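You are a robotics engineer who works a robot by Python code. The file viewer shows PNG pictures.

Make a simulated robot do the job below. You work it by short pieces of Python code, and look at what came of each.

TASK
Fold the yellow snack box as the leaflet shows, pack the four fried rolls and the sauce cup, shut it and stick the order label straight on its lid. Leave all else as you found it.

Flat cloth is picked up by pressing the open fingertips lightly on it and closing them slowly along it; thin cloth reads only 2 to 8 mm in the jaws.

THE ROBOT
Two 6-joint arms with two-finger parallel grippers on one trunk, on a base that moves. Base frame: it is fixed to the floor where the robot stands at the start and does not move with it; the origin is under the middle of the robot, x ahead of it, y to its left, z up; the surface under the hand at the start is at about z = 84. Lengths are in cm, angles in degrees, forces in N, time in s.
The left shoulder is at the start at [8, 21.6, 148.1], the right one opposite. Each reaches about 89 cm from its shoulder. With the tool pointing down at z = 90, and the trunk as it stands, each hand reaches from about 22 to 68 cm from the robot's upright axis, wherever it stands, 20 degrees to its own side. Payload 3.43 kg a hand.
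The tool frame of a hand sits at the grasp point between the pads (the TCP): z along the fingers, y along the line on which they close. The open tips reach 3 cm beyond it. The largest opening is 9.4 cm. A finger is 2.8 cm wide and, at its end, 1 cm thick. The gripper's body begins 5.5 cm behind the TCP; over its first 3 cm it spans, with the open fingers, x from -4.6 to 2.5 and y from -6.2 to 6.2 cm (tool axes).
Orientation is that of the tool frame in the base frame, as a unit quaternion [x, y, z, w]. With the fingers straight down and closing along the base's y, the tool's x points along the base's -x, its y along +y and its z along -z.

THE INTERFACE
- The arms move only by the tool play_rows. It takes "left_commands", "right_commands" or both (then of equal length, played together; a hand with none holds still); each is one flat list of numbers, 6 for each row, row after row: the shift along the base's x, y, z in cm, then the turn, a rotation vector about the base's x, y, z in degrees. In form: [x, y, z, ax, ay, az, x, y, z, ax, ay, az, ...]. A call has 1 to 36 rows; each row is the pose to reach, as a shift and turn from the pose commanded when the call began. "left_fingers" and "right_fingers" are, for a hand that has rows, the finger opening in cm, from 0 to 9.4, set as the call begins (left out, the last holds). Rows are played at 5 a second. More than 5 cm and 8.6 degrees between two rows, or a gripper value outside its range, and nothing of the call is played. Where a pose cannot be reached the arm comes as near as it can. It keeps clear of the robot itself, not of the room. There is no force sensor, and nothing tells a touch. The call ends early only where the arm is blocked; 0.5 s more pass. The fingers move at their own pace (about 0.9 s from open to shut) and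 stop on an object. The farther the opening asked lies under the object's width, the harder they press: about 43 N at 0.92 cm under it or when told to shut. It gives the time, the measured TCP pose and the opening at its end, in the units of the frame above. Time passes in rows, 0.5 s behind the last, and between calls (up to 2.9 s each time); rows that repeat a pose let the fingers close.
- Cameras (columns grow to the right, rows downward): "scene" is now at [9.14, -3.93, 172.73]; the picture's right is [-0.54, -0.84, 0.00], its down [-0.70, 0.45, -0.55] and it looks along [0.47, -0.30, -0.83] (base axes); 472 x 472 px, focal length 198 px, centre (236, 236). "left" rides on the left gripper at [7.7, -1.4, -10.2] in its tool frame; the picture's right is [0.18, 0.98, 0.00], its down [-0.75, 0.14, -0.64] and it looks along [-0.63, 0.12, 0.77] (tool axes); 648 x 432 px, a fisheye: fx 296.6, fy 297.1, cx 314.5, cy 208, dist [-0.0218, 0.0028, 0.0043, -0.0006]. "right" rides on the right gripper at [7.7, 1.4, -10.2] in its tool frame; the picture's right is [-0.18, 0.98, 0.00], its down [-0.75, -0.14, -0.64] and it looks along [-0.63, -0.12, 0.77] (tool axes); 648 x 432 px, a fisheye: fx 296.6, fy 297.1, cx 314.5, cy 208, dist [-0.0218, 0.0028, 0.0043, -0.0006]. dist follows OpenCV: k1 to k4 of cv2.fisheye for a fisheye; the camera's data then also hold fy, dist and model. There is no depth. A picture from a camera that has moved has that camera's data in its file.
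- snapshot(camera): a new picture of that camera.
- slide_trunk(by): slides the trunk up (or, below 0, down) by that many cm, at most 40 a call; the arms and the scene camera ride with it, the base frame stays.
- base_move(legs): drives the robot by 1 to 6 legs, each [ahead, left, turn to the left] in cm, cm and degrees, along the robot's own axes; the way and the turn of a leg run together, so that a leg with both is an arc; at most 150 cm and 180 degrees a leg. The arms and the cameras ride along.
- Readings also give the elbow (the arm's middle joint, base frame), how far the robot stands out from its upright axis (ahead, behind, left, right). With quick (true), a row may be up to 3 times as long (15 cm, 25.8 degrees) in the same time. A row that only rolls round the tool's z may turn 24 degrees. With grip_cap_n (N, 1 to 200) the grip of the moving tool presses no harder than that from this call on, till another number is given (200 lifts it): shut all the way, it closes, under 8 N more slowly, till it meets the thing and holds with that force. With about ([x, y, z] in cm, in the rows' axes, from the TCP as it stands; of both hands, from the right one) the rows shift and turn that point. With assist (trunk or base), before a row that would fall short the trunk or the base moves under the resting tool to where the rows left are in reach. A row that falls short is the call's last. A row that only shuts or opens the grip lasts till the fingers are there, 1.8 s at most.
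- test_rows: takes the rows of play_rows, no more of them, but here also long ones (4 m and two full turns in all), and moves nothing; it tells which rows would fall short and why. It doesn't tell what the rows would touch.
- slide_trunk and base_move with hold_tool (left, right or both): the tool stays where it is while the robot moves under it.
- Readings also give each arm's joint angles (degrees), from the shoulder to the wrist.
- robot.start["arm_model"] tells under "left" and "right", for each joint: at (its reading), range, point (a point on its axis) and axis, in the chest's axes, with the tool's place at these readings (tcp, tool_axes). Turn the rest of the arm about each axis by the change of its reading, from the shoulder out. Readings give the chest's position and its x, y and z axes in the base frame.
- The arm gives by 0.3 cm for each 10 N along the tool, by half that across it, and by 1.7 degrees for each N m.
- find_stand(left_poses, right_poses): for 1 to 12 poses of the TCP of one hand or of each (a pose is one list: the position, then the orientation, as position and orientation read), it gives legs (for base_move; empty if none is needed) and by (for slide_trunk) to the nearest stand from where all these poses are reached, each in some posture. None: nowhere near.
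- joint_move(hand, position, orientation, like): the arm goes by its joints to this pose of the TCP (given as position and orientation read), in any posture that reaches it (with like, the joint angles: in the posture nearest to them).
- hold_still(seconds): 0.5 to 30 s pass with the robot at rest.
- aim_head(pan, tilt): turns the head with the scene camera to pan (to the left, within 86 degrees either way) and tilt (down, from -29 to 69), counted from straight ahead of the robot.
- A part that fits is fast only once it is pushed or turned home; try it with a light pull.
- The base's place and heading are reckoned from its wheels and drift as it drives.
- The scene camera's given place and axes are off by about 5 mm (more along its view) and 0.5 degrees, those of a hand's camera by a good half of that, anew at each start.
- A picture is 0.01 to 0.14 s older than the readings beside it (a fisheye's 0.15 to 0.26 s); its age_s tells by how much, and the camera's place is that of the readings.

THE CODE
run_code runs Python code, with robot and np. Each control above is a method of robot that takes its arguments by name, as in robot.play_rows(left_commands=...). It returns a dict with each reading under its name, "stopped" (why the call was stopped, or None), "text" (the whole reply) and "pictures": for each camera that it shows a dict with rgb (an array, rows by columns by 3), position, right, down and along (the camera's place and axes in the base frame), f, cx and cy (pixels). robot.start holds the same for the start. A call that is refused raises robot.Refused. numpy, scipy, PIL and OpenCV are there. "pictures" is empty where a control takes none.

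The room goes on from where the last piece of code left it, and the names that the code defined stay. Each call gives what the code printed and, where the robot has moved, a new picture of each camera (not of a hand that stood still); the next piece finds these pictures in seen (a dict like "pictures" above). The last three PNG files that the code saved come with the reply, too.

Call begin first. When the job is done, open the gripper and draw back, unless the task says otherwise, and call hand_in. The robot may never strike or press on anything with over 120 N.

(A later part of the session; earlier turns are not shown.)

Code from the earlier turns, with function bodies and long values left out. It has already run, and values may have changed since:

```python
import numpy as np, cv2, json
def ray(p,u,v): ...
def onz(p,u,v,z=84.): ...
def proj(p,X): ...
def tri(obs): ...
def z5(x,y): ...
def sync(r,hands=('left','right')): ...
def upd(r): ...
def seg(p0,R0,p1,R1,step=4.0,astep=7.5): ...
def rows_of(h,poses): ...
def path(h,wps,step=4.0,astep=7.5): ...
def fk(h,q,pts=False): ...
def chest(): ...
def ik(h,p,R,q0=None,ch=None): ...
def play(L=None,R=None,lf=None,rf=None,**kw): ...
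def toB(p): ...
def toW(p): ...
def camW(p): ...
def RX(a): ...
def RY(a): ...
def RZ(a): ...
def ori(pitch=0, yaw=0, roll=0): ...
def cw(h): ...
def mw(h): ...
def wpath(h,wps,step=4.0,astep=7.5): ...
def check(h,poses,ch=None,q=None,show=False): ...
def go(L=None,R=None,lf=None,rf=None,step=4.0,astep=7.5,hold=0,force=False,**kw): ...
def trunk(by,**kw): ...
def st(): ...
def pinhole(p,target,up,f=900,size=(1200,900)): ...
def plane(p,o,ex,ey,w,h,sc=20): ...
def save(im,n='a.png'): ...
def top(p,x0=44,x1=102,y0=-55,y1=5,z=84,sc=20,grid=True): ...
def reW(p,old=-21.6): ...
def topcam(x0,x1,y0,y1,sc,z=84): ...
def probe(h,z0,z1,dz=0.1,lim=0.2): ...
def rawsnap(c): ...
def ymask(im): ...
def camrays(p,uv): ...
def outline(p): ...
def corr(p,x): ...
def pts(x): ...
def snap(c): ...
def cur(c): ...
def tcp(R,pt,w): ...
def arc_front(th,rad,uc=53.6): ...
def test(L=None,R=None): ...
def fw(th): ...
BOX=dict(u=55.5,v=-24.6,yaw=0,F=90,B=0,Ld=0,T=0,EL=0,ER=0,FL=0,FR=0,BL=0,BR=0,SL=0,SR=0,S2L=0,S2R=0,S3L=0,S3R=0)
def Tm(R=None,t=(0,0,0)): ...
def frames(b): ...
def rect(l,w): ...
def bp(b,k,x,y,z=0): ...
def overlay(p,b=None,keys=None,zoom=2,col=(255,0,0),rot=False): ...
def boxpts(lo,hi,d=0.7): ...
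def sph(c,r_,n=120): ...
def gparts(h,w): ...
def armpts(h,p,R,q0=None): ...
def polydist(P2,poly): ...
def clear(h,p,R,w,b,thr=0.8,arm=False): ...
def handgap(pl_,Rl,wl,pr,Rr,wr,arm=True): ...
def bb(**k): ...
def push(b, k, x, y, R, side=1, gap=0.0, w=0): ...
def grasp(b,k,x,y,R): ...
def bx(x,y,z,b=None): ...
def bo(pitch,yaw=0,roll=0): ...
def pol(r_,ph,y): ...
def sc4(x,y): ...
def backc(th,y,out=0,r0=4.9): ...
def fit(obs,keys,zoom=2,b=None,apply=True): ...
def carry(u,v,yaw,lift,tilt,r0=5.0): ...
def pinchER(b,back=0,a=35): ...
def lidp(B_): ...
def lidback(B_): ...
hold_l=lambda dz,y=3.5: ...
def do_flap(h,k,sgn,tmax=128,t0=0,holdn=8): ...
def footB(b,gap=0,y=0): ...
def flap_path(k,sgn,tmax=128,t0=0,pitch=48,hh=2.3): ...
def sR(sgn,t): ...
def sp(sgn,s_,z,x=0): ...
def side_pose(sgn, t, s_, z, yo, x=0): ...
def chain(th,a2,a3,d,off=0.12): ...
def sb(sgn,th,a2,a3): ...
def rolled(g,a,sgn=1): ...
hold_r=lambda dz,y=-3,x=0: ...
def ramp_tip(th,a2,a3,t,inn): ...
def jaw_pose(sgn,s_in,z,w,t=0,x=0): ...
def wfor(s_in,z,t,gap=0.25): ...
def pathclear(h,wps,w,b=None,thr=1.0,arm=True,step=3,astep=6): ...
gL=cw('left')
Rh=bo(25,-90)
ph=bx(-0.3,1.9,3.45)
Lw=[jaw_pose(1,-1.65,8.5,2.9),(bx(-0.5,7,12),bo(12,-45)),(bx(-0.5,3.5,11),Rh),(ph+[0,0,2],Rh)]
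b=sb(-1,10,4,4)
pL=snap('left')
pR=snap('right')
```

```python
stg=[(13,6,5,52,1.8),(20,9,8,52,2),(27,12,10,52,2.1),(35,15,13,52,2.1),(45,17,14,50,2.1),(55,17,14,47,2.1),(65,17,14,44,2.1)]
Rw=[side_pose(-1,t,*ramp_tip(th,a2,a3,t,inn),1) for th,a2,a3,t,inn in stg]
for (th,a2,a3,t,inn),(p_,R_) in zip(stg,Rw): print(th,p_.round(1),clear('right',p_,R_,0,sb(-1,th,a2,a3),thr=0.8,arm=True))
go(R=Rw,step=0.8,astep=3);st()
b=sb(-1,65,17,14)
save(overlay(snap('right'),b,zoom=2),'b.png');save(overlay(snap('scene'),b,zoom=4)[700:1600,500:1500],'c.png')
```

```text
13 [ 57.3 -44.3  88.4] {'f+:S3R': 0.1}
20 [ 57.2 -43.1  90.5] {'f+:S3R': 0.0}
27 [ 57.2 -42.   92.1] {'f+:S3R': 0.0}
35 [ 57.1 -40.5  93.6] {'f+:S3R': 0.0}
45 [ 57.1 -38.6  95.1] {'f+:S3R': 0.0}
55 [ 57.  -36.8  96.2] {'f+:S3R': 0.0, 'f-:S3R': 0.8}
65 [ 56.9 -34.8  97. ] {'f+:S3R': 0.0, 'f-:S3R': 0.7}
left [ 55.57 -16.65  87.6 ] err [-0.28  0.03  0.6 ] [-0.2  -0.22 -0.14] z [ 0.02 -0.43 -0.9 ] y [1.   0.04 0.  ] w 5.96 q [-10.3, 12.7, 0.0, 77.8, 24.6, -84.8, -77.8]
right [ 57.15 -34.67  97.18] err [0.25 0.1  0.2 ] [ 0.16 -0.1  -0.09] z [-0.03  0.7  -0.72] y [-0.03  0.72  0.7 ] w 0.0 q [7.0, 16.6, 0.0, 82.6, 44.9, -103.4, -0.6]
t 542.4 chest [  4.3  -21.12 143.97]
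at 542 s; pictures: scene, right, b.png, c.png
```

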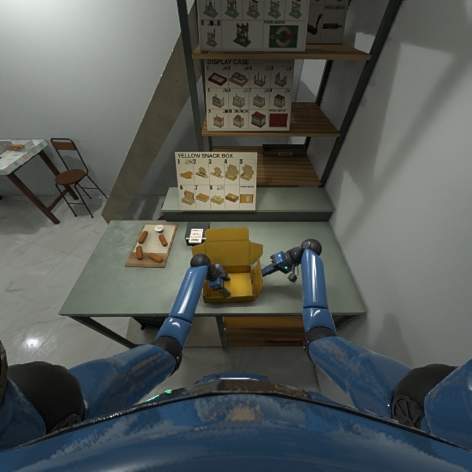

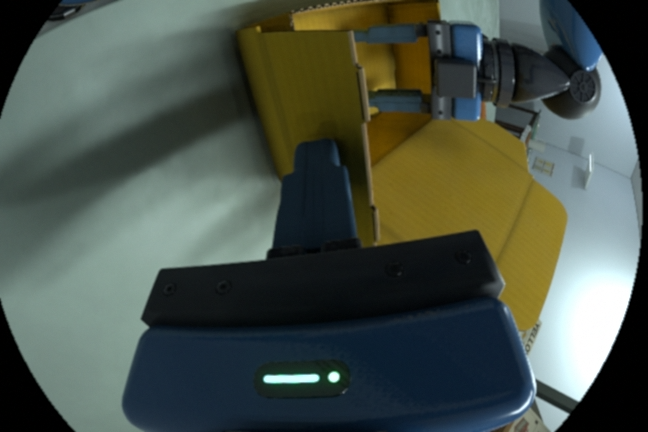

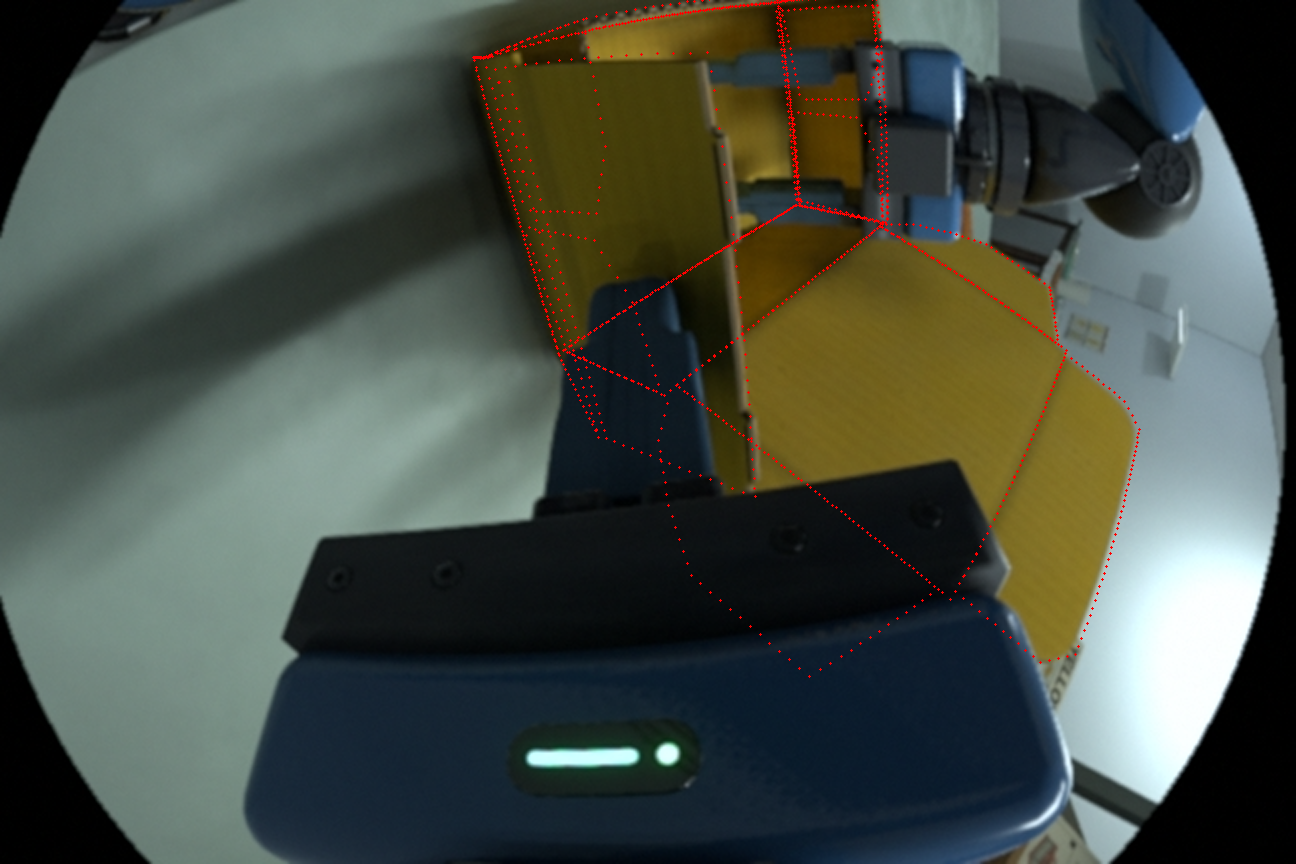

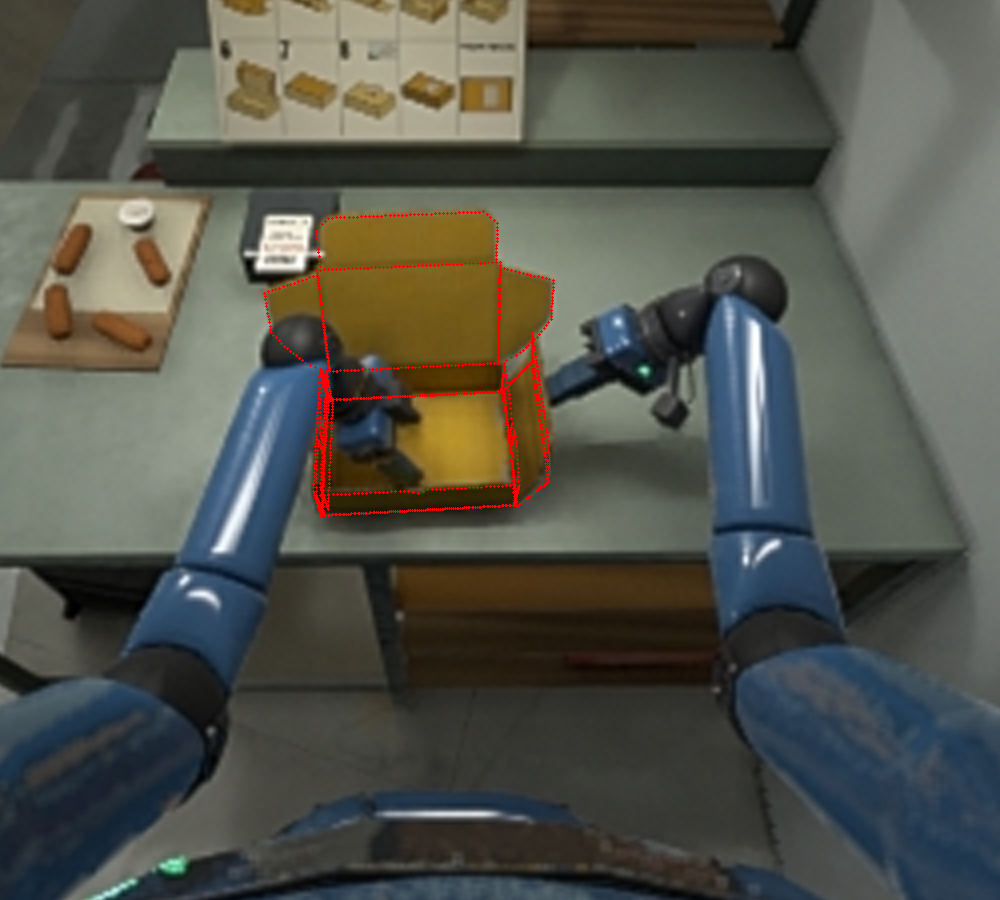

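```python
stg=[(75,17,14,42),(85,17,14,38),(90,20,16,33),(90,30,22,22),(90,40,27,12),(90,48,32,3)]
Rw=[side_pose(-1,t,*chain(th,a2,a3,4.5),1) for th,a2,a3,t in stg]
pl_,Rl_=mw('left')
for (th,a2,a3,t),(p_,R_) in zip(stg,Rw): print(th,p_.round(1),clear('right',p_,R_,0,sb(-1,th,a2,a3),thr=0.8,arm=True),handgap(pl_,Rl_,6,p_,R_,0),clear('left',pl_,Rl_,6,sb(-1,th,a2,a3),thr=1))
go(R=Rw,step=0.8,astep=3);st()
b=sb(-1,90,48,32)
save(overlay(snap('right'),b,zoom=2),'b.png');save(overlay(snap('scene'),b,zoom=4)[700:1600,500:1500],'c.png')
```

```text
75 [ 56.8 -32.7  97.4] {'f+:S3R': 0.0, 'f-:S3R': 0.5} 11.9 {'f+:base': 0.1, 'f+:table': 0.3, 'f-:base': 0.0, 'f-:table': 0.3}
85 [ 56.7 -30.6  97.5] {'f+:S3R': 0.0, 'f-:S3R': 0.5} 9.8 {'f+:base': 0.1, 'f+:table': 0.3, 'f-:base': 0.0, 'f-:table': 0.3}
90 [ 56.7 -29.   97.3] {'f+:S3R': 0.0, 'f-:S3R': 0.4} 8.4 {'f+:base': 0.1, 'f+:table': 0.3, 'f-:base': 0.0, 'f-:table': 0.3}
90 [ 56.6 -27.6  96.8] {'f+:S3R': 0.0, 'f-:S3R': 0.3} 7.5 {'f+:base': 0.1, 'f+:table': 0.3, 'f-:base': 0.0, 'f-:table': 0.3}
90 [ 56.6 -26.4  96.1] {'f+:S3R': 0.0, 'f-:S3R': 0.2} 6.9 {'f+:base': 0.1, 'f+:table': 0.3, 'f-:base': 0.0, 'f-:table': 0.3}
90 [ 56.5 -25.6  95.3] {'f+:S3R': 0.0, 'f-:S3R': 0.1} 4.9 {'f+:base': 0.1, 'f+:table': 0.3, 'f-:base': 0.0, 'f-:table': 0.3}
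left [ 55.57 -16.65  87.6 ] err [-0.28  0.03  0.6 ] [-0.2  -0.22 -0.14] z [ 0.02 -0.43 -0.9 ] y [1.   0.04 0.  ] w 5.96 q [-10.3, 12.7, 0.0, 77.8, 24.6, -84.8, -77.8]
right [ 56.74 -25.38  95.6 ] err [0.22 0.17 0.33] [ 0.11 -0.43  0.02] z [ 0.01  0.05 -1.  ] y [-0.04  1.    0.05] w 0.0 q [-20.9, 19.9, 0.0, 85.5, 2.9, -104.1, 18.6]
t 546.7 chest [  4.29 -21.12 143.97]
at 547 s; pictures: scene, right, b.png, c.png
```

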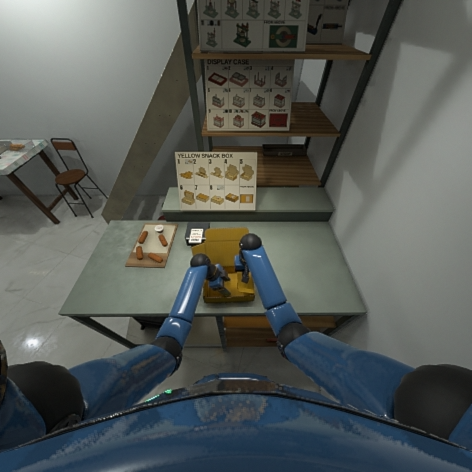

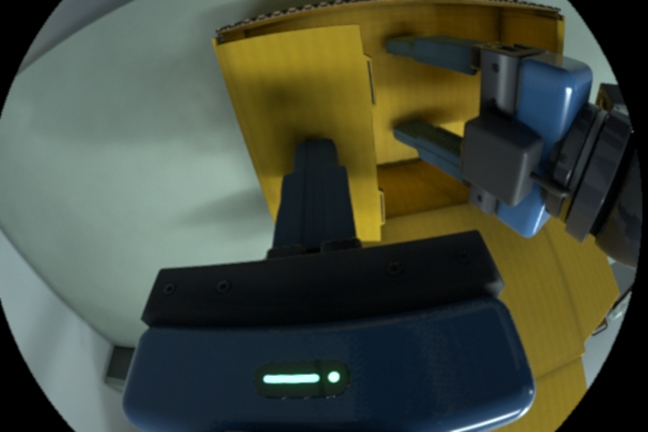

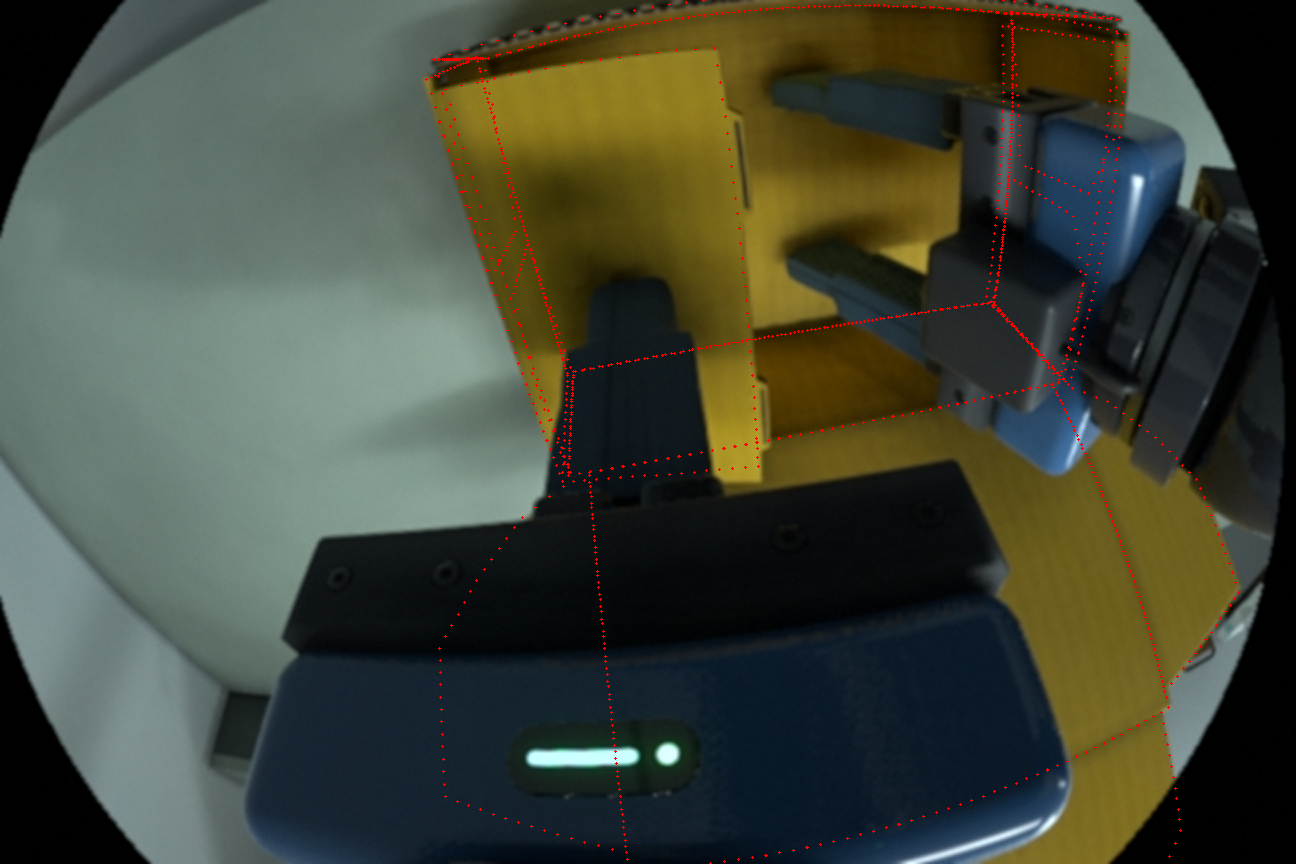

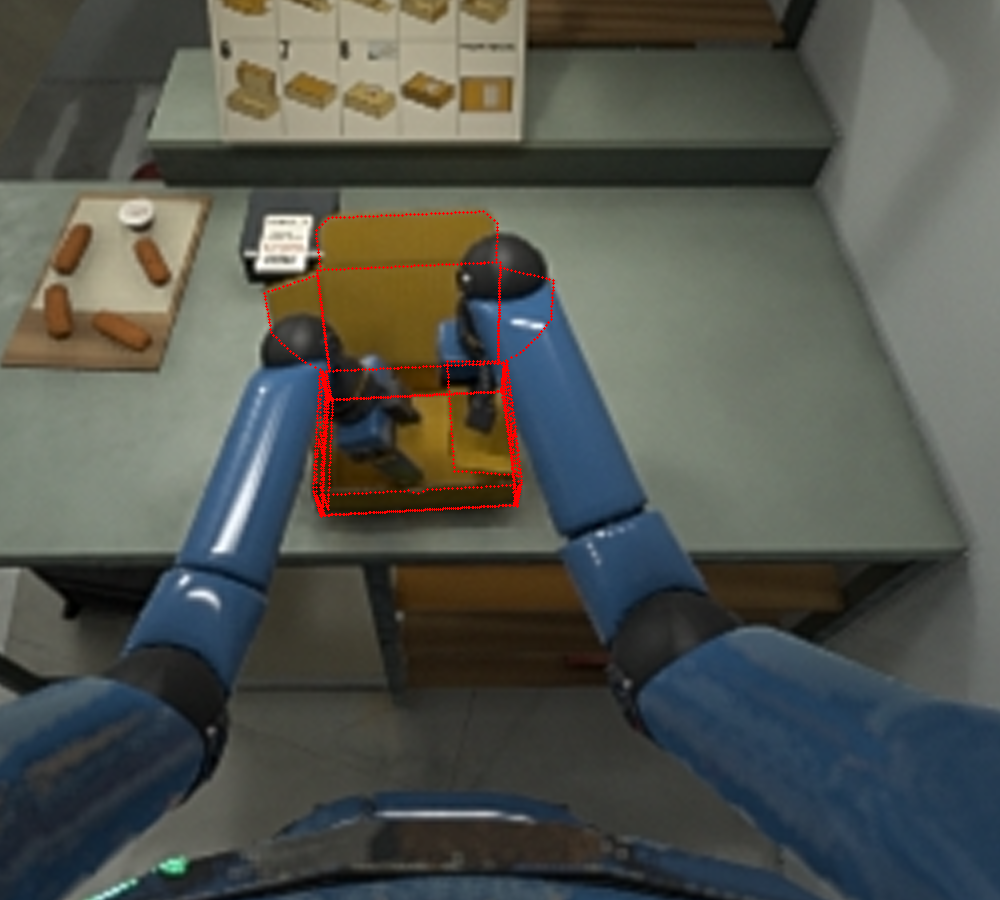

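```python
c=chain(90,48,32,4.5);print(c)
for w,ds in [(1.2,0.95),(2.4,0.9),(3.6,0.85),(4.8,0.8),(6.0,0.7)]:
    go(R=[jaw_pose(-1,c[0]+ds,c[1],w)],rf=w,step=0.7,astep=2,hold=1,grip_cap_n=45)
st()
b=sb(-1,90,48,32)
save(overlay(snap('right'),b,zoom=2),'b.png')
```

```text
[-4.95  8.18]
left [ 55.58 -16.65  87.6 ] err [-0.27  0.04  0.6 ] [-0.2  -0.22 -0.14] z [ 0.02 -0.43 -0.9 ] y [1.   0.04 0.  ] w 5.96 q [-10.4, 12.7, 0.0, 77.8, 24.6, -84.8, -77.8]
right [ 56.76 -27.83  95.5 ] err [0.14 0.26 0.17] [ 0.41 -0.27 -0.09] z [ 0.    0.01 -1.  ] y [-0.04  1.    0.01] w 6.04 q [-19.1, 19.1, 0.0, 86.4, 0.3, -105.2, 16.3]
t 549.9 chest [  4.3  -21.09 143.97]
at 550 s; pictures: scene, right, b.png
```

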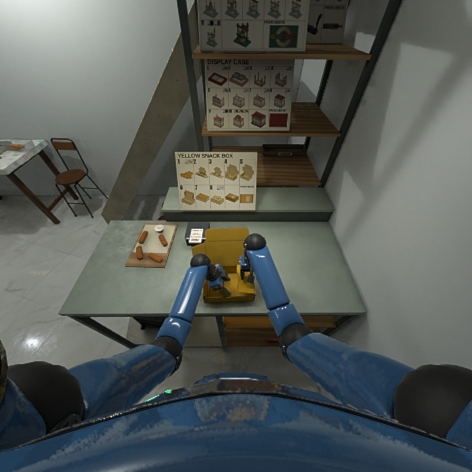

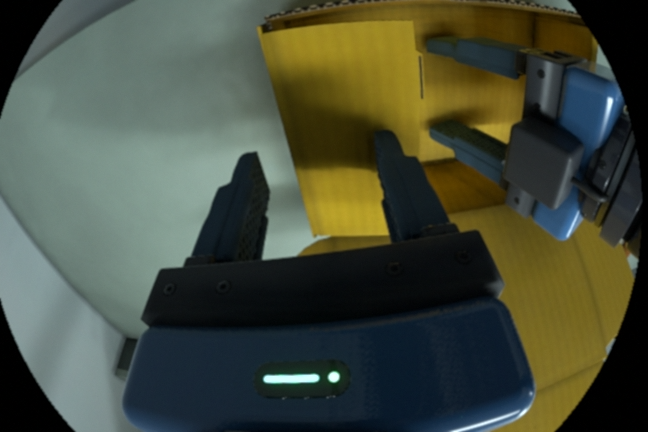

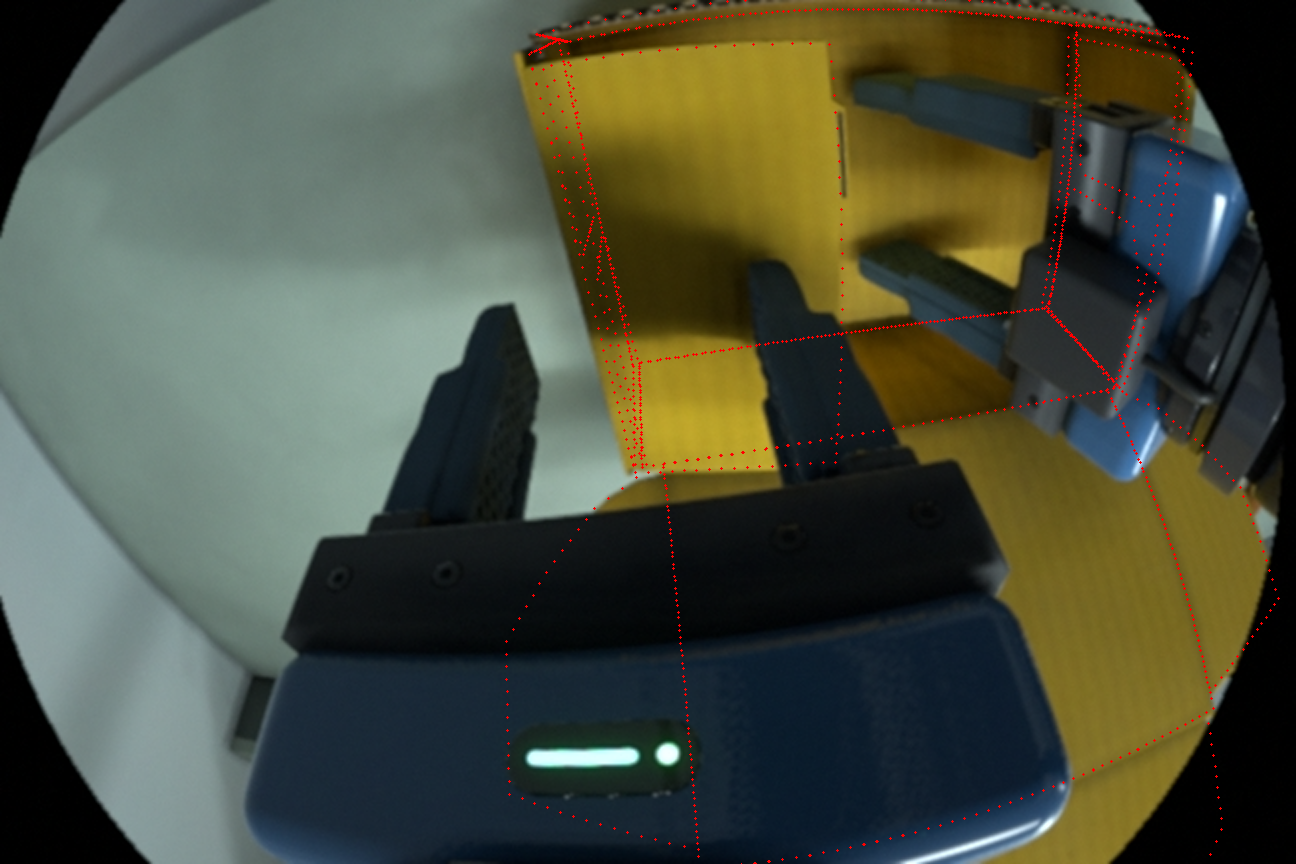

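```python
d=4.2
Rw=[]
for a2,a3 in [(50,34),(56,43),(63,51)]:
    c=chain(89,a2,a3,d);Rw.append(jaw_pose(-1,c[0]+0.2,c[1],6.0,x=-0.15))
go(R=Rw,step=0.5);st()
for a2,a3 in [(66,55),(70,62)]:
    c=chain(89.5,a2,a3,d);w=0.3-c[0]
    go(R=[jaw_pose(-1,c[0]+0.2,c[1],w,x=-0.15)],rf=w,step=0.25,hold=2);st()
b=sb(-1,89.5,70,62)
save(overlay(snap('right'),b,zoom=2),'b.png')
```

```text
left [ 55.58 -16.65  87.6 ] err [-0.27  0.04  0.6 ] [-0.36 -0.25 -0.13] z [ 0.02 -0.43 -0.9 ] y [1.   0.04 0.  ] w 5.96 q [-10.4, 12.7, 0.0, 77.8, 24.6, -84.8, -77.8]
right [ 56.67 -27.94  92.99] err [0.19 0.17 0.23] [ 0.29 -0.29 -0.2 ] z [ 0.01  0.01 -1.  ] y [-0.04  1.    0.  ] w 6.04 q [-19.2, 18.3, 0.0, 83.1, 0.2, -101.0, 16.3]
t 551.6 chest [  4.31 -21.09 143.97]
left [ 55.58 -16.65  87.6 ] err [-0.27  0.04  0.6 ] [-0.36 -0.25 -0.13] z [ 0.02 -0.43 -0.9 ] y [1.   0.04 0.  ] w 5.96 q [-10.4, 12.7, 0.0, 77.8, 24.6, -84.8, -77.8]
right [ 56.49 -27.39  92.21] err [ 0.04  0.17 -0.01] [ 0.43 -0.38 -0.2 ] z [ 0.01  0.01 -1.  ] y [-0.04  1.    0.01] w 4.64 q [-19.8, 18.3, 0.0, 81.8, 0.3, -99.7, 16.9]
t 552.9 chest [  4.31 -21.09 143.97]
left [ 55.58 -16.65  87.6 ] err [-0.27  0.04  0.6 ] [-0.36 -0.25 -0.13] z [ 0.02 -0.43 -0.9 ] y [1.   0.04 0.  ] w 5.96 q [-10.4, 12.8, 0.0, 77.8, 24.6, -84.8, -77.8]
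right [ 56.6  -27.62  91.66] err [0.13 0.16 0.15] [ 0.09  0.14 -0.09] z [-0.  0. -1.] y [-0.04  1.    0.  ] w 4.11 q [-19.5, 18.5, 0.0, 80.3, 0.2, -98.9, 16.7]
t 554.0 chest [  4.28 -21.09 143.97]
at 554 s; pictures: scene, right, b.png
```

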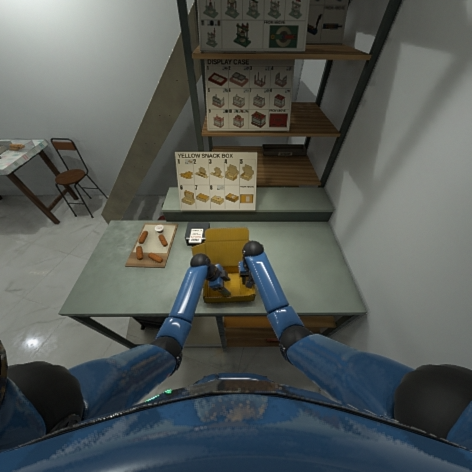

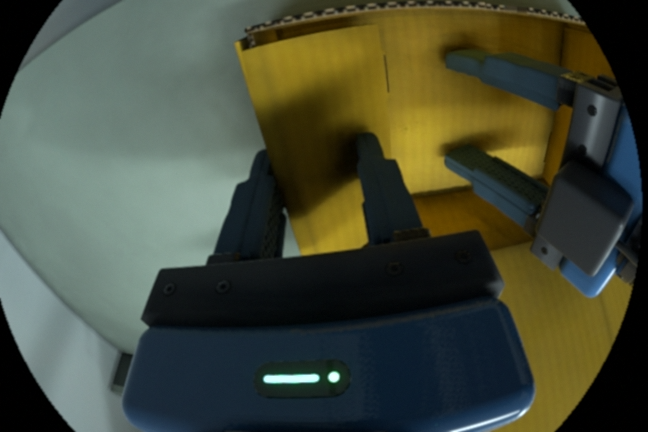

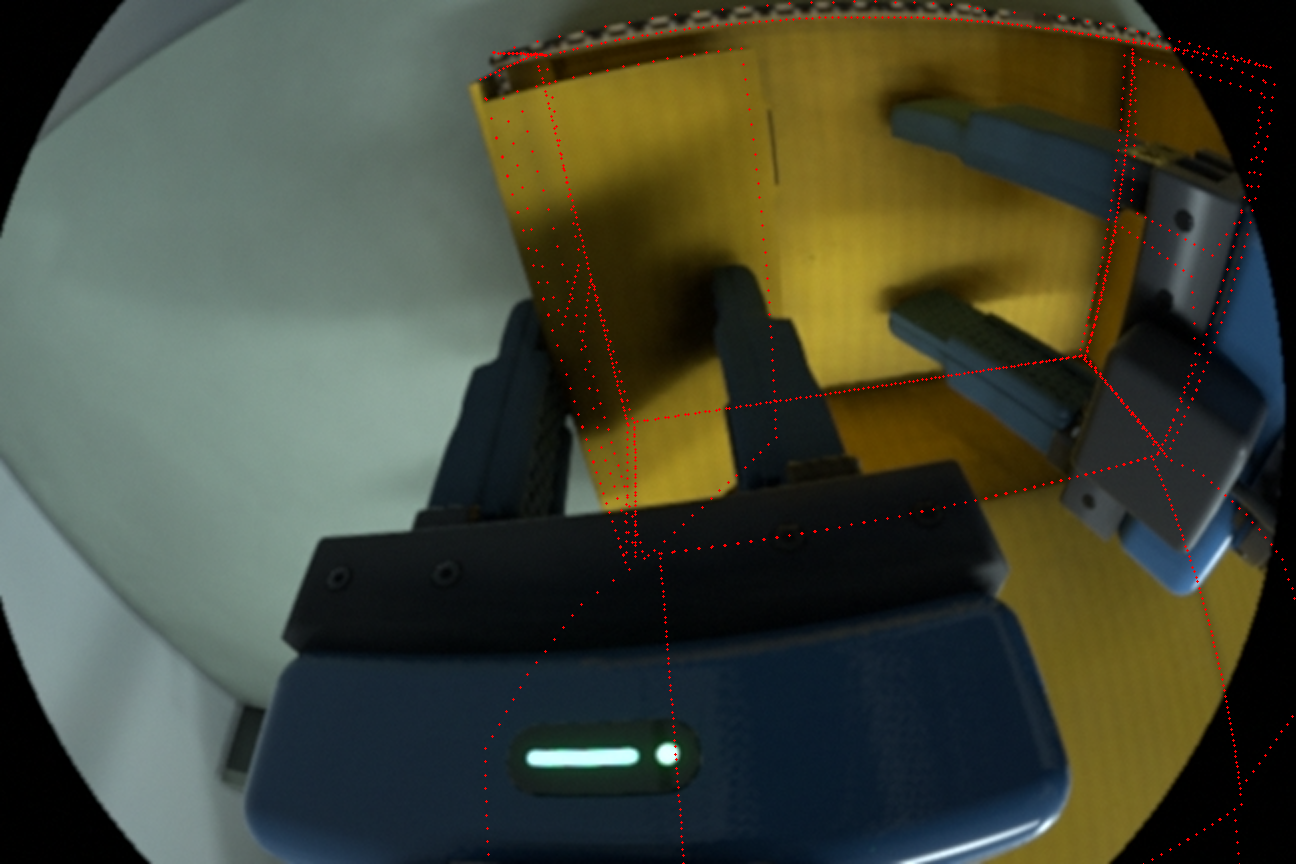

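```python
go(R=[jaw_pose(-1,-3.45+0.2,4.15,4.3,x=-0.15)],rf=4.45,step=0.3,hold=1)
for s_in,z,t in [(-3.15,3.6,-0.5),(-2.7,3.0,-1.5),(-2.45,2.2,-3.5),(-2.3,1.3,-5)]:
    w=wfor(s_in,z,t,0.55)
    go(R=[jaw_pose(-1,s_in+0.2,z,w,t,x=-0.15)],rf=w,step=0.3,astep=1,hold=1)
    print(round(w,2));st()
p=snap('right')
save(overlay(p,sb(-1,90,85,80),zoom=2),'b.png')
```

```text
4.0
left [ 55.58 -16.65  87.6 ] err [-0.27  0.04  0.6 ] [-0.36 -0.25 -0.13] z [ 0.02 -0.43 -0.9 ] y [1.   0.04 0.  ] w 5.96 q [-10.4, 12.7, 0.0, 77.8, 24.6, -84.8, -77.8]
right [ 56.67 -28.03  90.85] err [0.18 0.34 0.08] [ 0.27 -0.03  0.03] z [ 0. -0. -1.] y [-0.04  1.   -0.  ] w 4.0 q [-19.1, 18.4, 0.0, 79.3, -0.1, -97.8, 16.0]
t 555.4 chest [  4.4  -21.1  144.17]
3.62
left [ 55.59 -16.66  87.6 ] err [-0.27  0.03  0.6 ] [-0.36 -0.25 -0.13] z [ 0.02 -0.43 -0.9 ] y [1.   0.04 0.  ] w 5.96 q [-10.4, 12.7, 0.0, 77.8, 24.6, -84.8, -77.8]
right [ 56.66 -28.4   90.36] err [0.16 0.18 0.16] [ 0.38 -0.17 -0.08] z [ 0.   -0.02 -1.  ] y [-0.04  1.   -0.02] w 3.6 q [-19.3, 18.2, 0.0, 78.5, -1.1, -96.9, 16.1]
t 556.4 chest [  4.4  -21.11 144.17]
3.56
left [ 55.59 -16.66  87.6 ] err [-0.27  0.03  0.6 ] [-0.36 -0.25 -0.13] z [ 0.02 -0.43 -0.9 ] y [1.   0.04 0.  ] w 5.96 q [-10.4, 12.8, 0.0, 77.8, 24.6, -84.8, -77.8]
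right [ 56.73 -28.53  89.58] err [0.23 0.16 0.13] [ 0.42 -0.26 -0.19] z [ 0.01 -0.05 -1.  ] y [-0.04  1.   -0.05] w 3.6 q [-19.9, 18.6, 0.0, 76.6, -3.1, -95.9, 16.7]
t 557.4 chest [  4.4  -21.11 144.17]
3.62
left [ 55.58 -16.65  87.6 ] err [-0.27  0.04  0.6 ] [-0.36 -0.25 -0.13] z [ 0.02 -0.43 -0.9 ] y [1.   0.04 0.  ] w 5.96 q [-10.4, 12.8, 0.0, 77.7, 24.7, -84.7, -77.8]
right [ 56.63 -28.29  88.95] err [0.13 0.5  0.35] [ 0.7  -0.56 -0.08] z [ 0.01 -0.07 -1.  ] y [-0.04  1.   -0.08] w 3.61 q [-20.5, 18.7, 0.0, 75.2, -4.2, -94.8, 17.2]
t 558.2 chest [  4.37 -21.07 144.18]
at 558 s; pictures: scene, right, b.png
```

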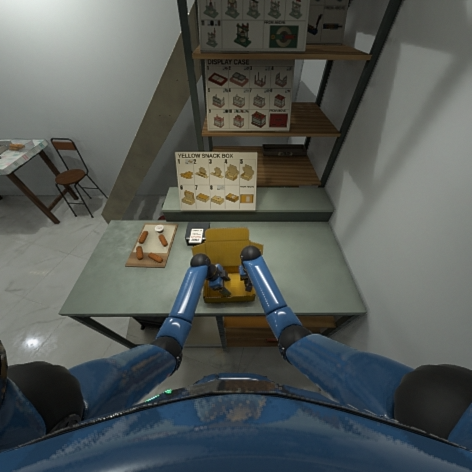

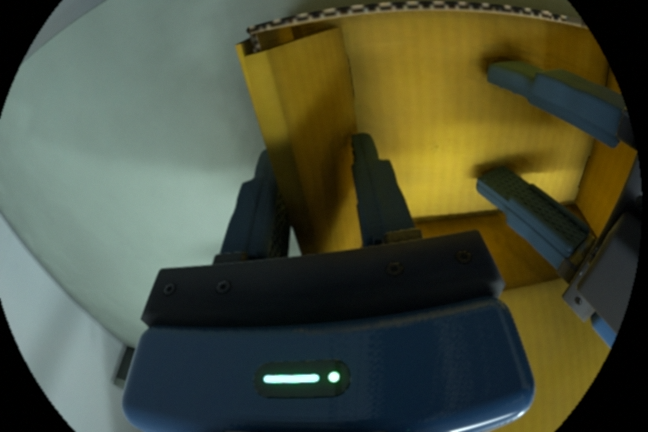

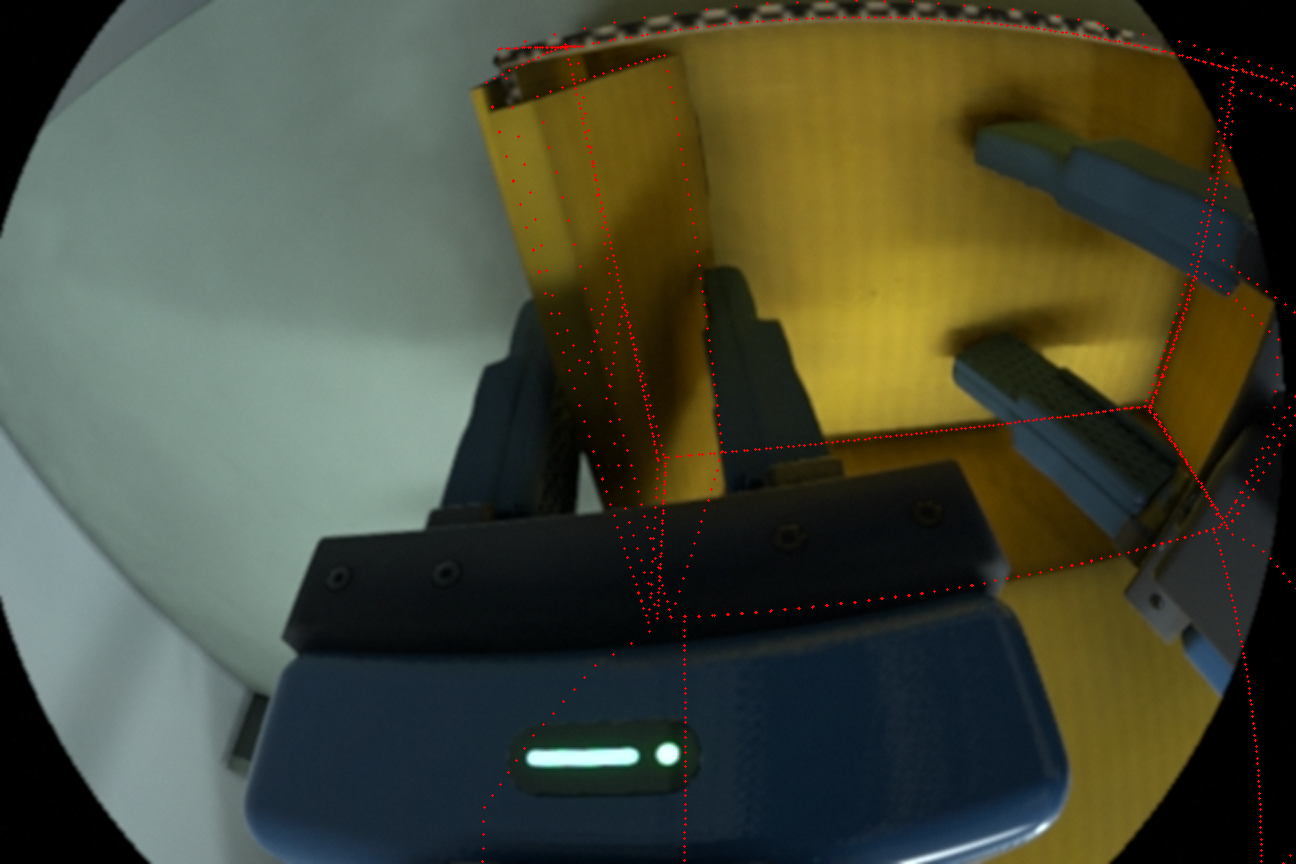

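```python
for s_in,z,t in [(-1.7,1.55,-5),(-1.15,1.7,-5.5),(-0.65,1.85,-6),(-0.3,1.9,-6.5)]:
    w=wfor(s_in,z,t,0.3)
    go(R=[jaw_pose(-1,s_in+0.1,z,w,t,x=-0.15)],rf=w,step=0.15,astep=1,hold=2)
    print(round(w,2));st()
p=snap('right')
save(overlay(p,sb(-1,90,90,90),zoom=2),'b.png')
save(cv2.resize(p['rgb'][0:230,220:410],None,fx=5,fy=5,interpolation=cv2.INTER_CUBIC),'c.png')
```

```text
2.75
left [ 55.6  -16.69  87.6 ] err [-0.25 -0.01  0.6 ] [-0.36 -0.22  0.02] z [ 0.02 -0.43 -0.9 ] y [1.   0.04 0.  ] w 5.96 q [-10.4, 12.8, 0.0, 77.7, 24.7, -84.7, -77.7]
right [ 56.63 -28.56  88.93] err [0.12 0.3  0.12] [1.18 0.01 0.03] z [ 0.   -0.07 -1.  ] y [-0.04  1.   -0.07] w 2.95 q [-20.2, 18.9, 0.0, 75.1, -3.7, -95.0, 16.8]
t 559.1 chest [  4.39 -21.09 144.17]
2.23
left [ 55.68 -16.79  87.65] err [-0.17 -0.11  0.65] [-0.36 -0.22  0.02] z [ 0.02 -0.43 -0.9 ] y [1.   0.04 0.  ] w 5.98 q [-10.4, 12.7, 0.0, 77.8, 24.8, -84.7, -77.7]
right [ 56.65 -28.79  89.  ] err [0.14 0.33 0.06] [ 1.22 -0.06 -0.1 ] z [ 0.   -0.07 -1.  ] y [-0.04  1.   -0.07] w 2.48 q [-19.9, 18.7, 0.0, 75.5, -4.0, -95.3, 16.6]
t 560.0 chest [  4.43 -21.09 144.17]
1.76
left [ 55.68 -16.84  87.65] err [-0.18 -0.15  0.65] [-0.56 -0.15 -0.25] z [ 0.02 -0.43 -0.9 ] y [1.   0.04 0.  ] w 5.98 q [-10.4, 12.7, 0.0, 77.8, 24.9, -84.7, -77.8]
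right [ 56.74 -29.07  89.17] err [0.21 0.29 0.09] [ 1.72 -0.04 -0.1 ] z [ 0.   -0.07 -1.  ] y [-0.04  1.   -0.07] w 2.05 q [-19.7, 18.5, 0.0, 75.9, -4.1, -95.6, 16.4]
t 560.9 chest [  4.44 -21.11 144.17]
1.45
left [ 55.66 -16.83  87.65] err [-0.19 -0.15  0.65] [-0.46 -0.21 -0.24] z [ 0.02 -0.43 -0.9 ] y [1.   0.04 0.  ] w 5.97 q [-10.4, 12.8, 0.0, 77.7, 24.8, -84.7, -77.9]
right [ 56.69 -29.24  89.16] err [0.15 0.29 0.05] [ 1.17 -0.02 -0.33] z [ 0.   -0.09 -1.  ] y [-0.04  1.   -0.09] w 1.66 q [-19.9, 18.5, 0.0, 75.9, -5.2, -95.9, 16.7]
t 561.8 chest [  4.43 -21.12 144.17]
at 562 s; pictures: scene, right, b.png, c.png
```

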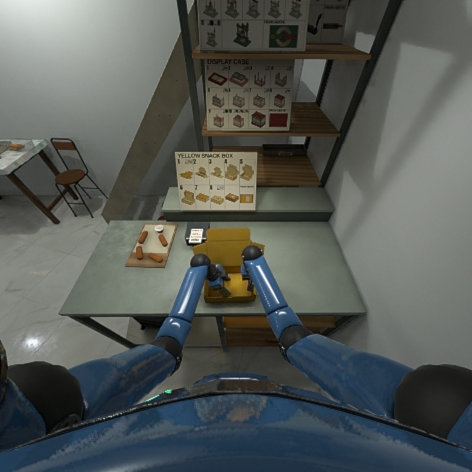

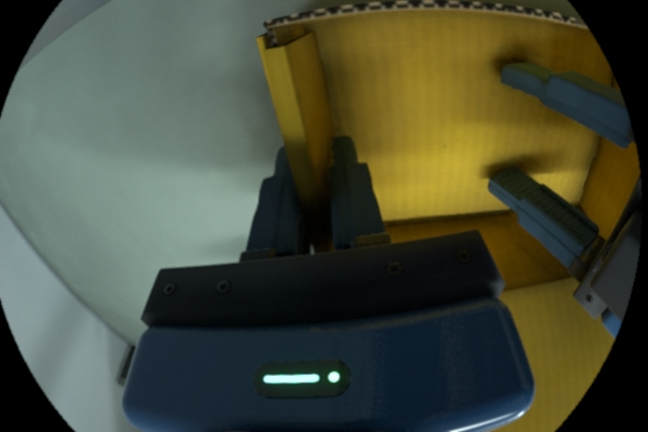

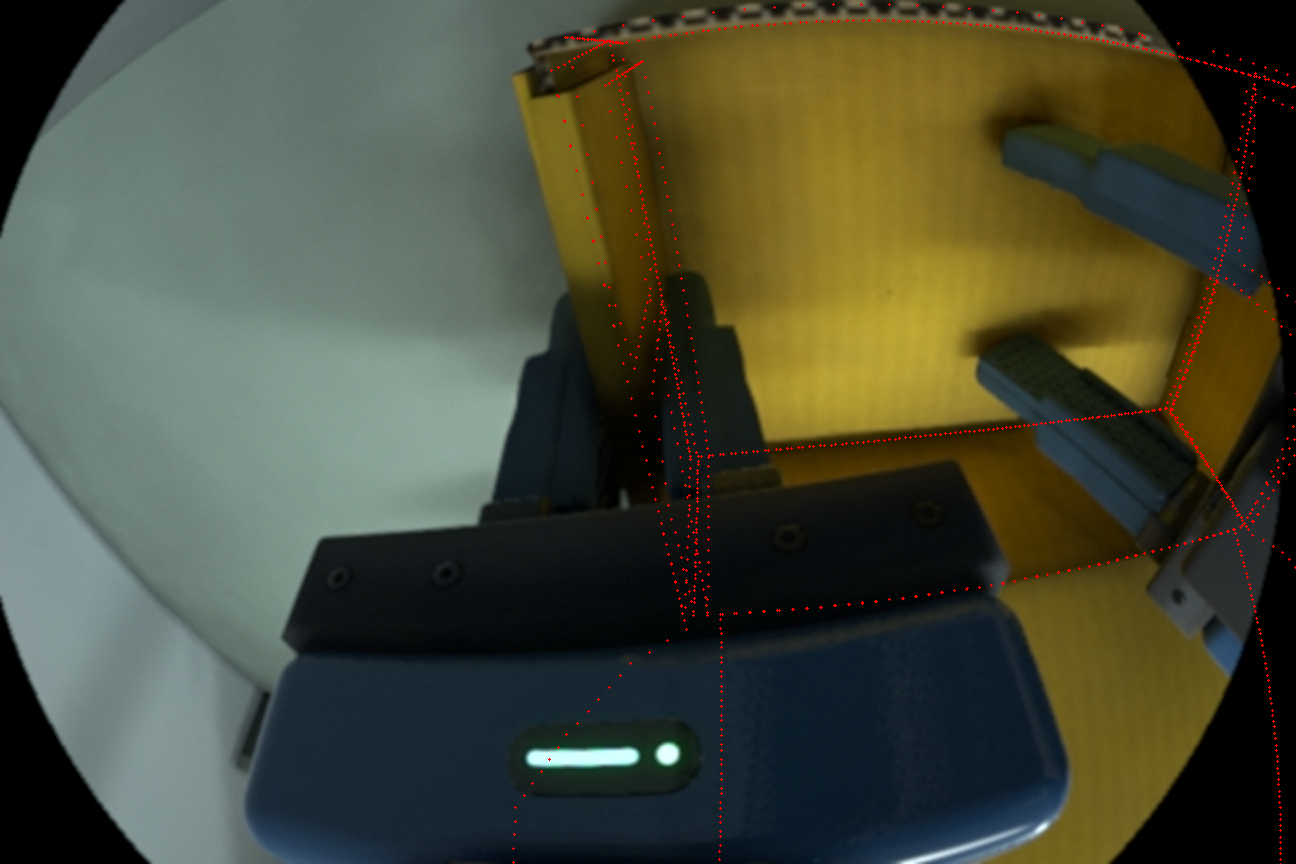

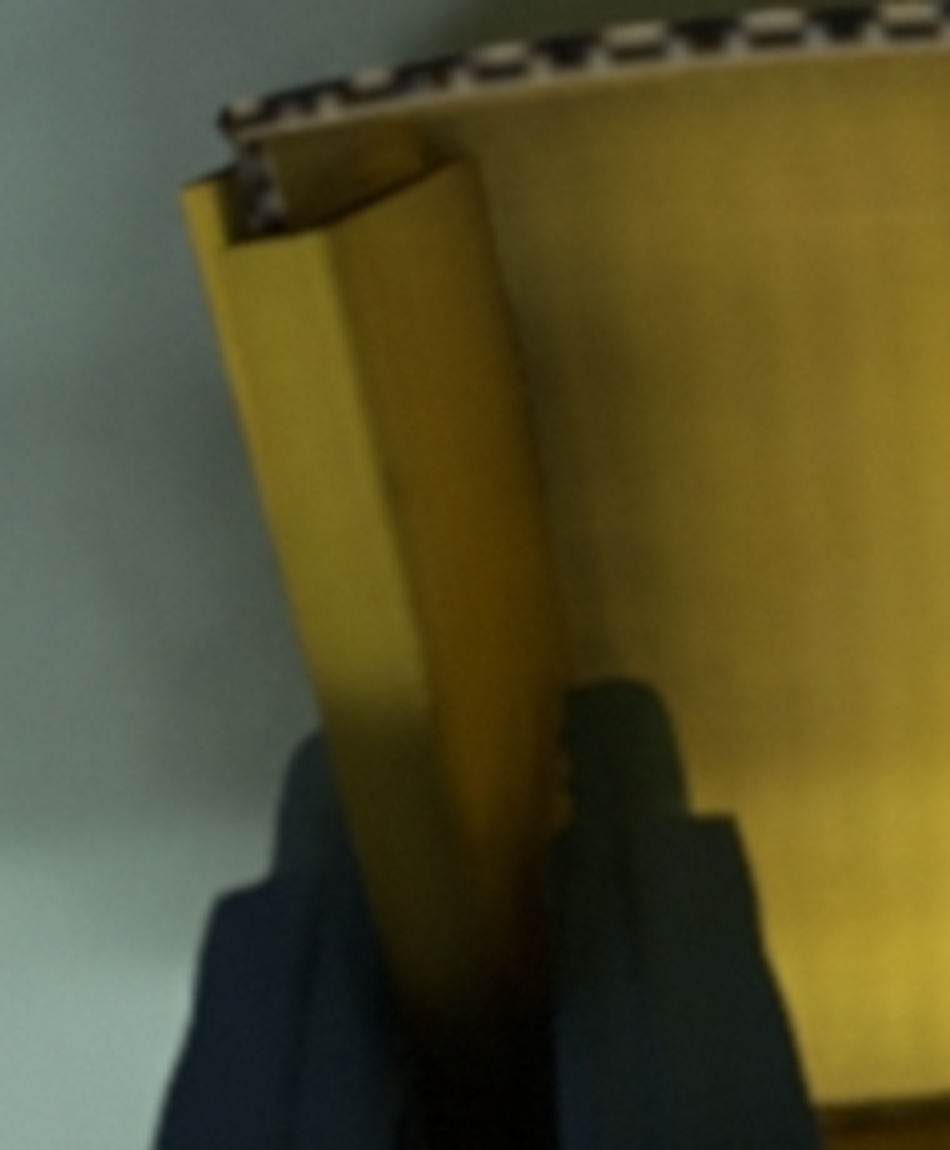

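```python
go(R=[jaw_pose(-1,0.05,1.85,1.2,-7,x=-0.15)],rf=1.1,step=0.12,astep=0.5,hold=2);st()
go(R=[jaw_pose(-1,0.05,1.35,1.2,-7,x=-0.15)],step=0.12,astep=0.5,hold=3);st()
p=snap('right')
save(cv2.resize(p['rgb'][0:230,220:410],None,fx=5,fy=5,interpolation=cv2.INTER_CUBIC),'a.png')
go(R=[jaw_pose(-1,-1.3,1.5,2.9,-5,x=-0.15)],rf=2.9,step=0.4,astep=0.5,hold=3);st()
p=snap('right')
save(overlay(p,sb(-1,90,90,90),zoom=2),'b.png')
save(cv2.resize(p['rgb'][0:230,220:410],None,fx=5,fy=5,interpolation=cv2.INTER_CUBIC),'c.png')
```

```text
left [ 55.68 -16.81  87.65] err [-0.17 -0.13  0.65] [-0.45 -0.19 -0.15] z [ 0.02 -0.43 -0.9 ] y [1.   0.04 0.  ] w 5.97 q [-10.4, 12.8, 0.0, 77.7, 24.8, -84.7, -77.9]
right [ 56.6  -29.37  89.22] err [0.06 0.26 0.17] [ 1.42  0.07 -0.22] z [ 0.  -0.1 -1. ] y [-0.04  0.99 -0.1 ] w 1.5 q [-19.9, 18.6, 0.0, 75.8, -5.4, -95.9, 16.5]
t 562.5 chest [  4.38 -21.17 144.01]
left [ 55.65 -16.82  87.65] err [-0.21 -0.13  0.65] [-0.36 -0.25 -0.13] z [ 0.02 -0.43 -0.9 ] y [1.   0.04 0.  ] w 5.91 q [-10.4, 12.8, 0.0, 77.6, 24.8, -84.5, -77.8]
right [ 56.6  -29.37  89.21] err [0.06 0.26 0.66] [ 1.33 -0.07 -0.32] z [ 0.01 -0.1  -1.  ] y [-0.04  0.99 -0.1 ] w 1.5 q [-19.9, 18.8, 0.0, 75.3, -5.4, -95.8, 16.6]
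t 564.2 chest [  4.18 -21.32 143.93]
left [ 55.66 -16.82  87.65] err [-0.19 -0.14  0.65] [-0.29 -0.16 -0.15] z [ 0.02 -0.43 -0.9 ] y [1.   0.04 0.  ] w 5.91 q [-10.4, 12.7, 0.0, 77.8, 24.7, -84.7, -77.7]
right [ 56.69 -28.85  88.93] err [0.17 0.38 0.17] [-0.17 -0.26  0.02] z [ 0.01 -0.09 -1.  ] y [-0.04  1.   -0.09] w 2.87 q [-20.1, 18.8, 0.0, 74.9, -4.9, -95.1, 16.6]
t 565.7 chest [  4.37 -21.21 144.02]
at 566 s; pictures: scene, right, a.png, b.png, c.png
```

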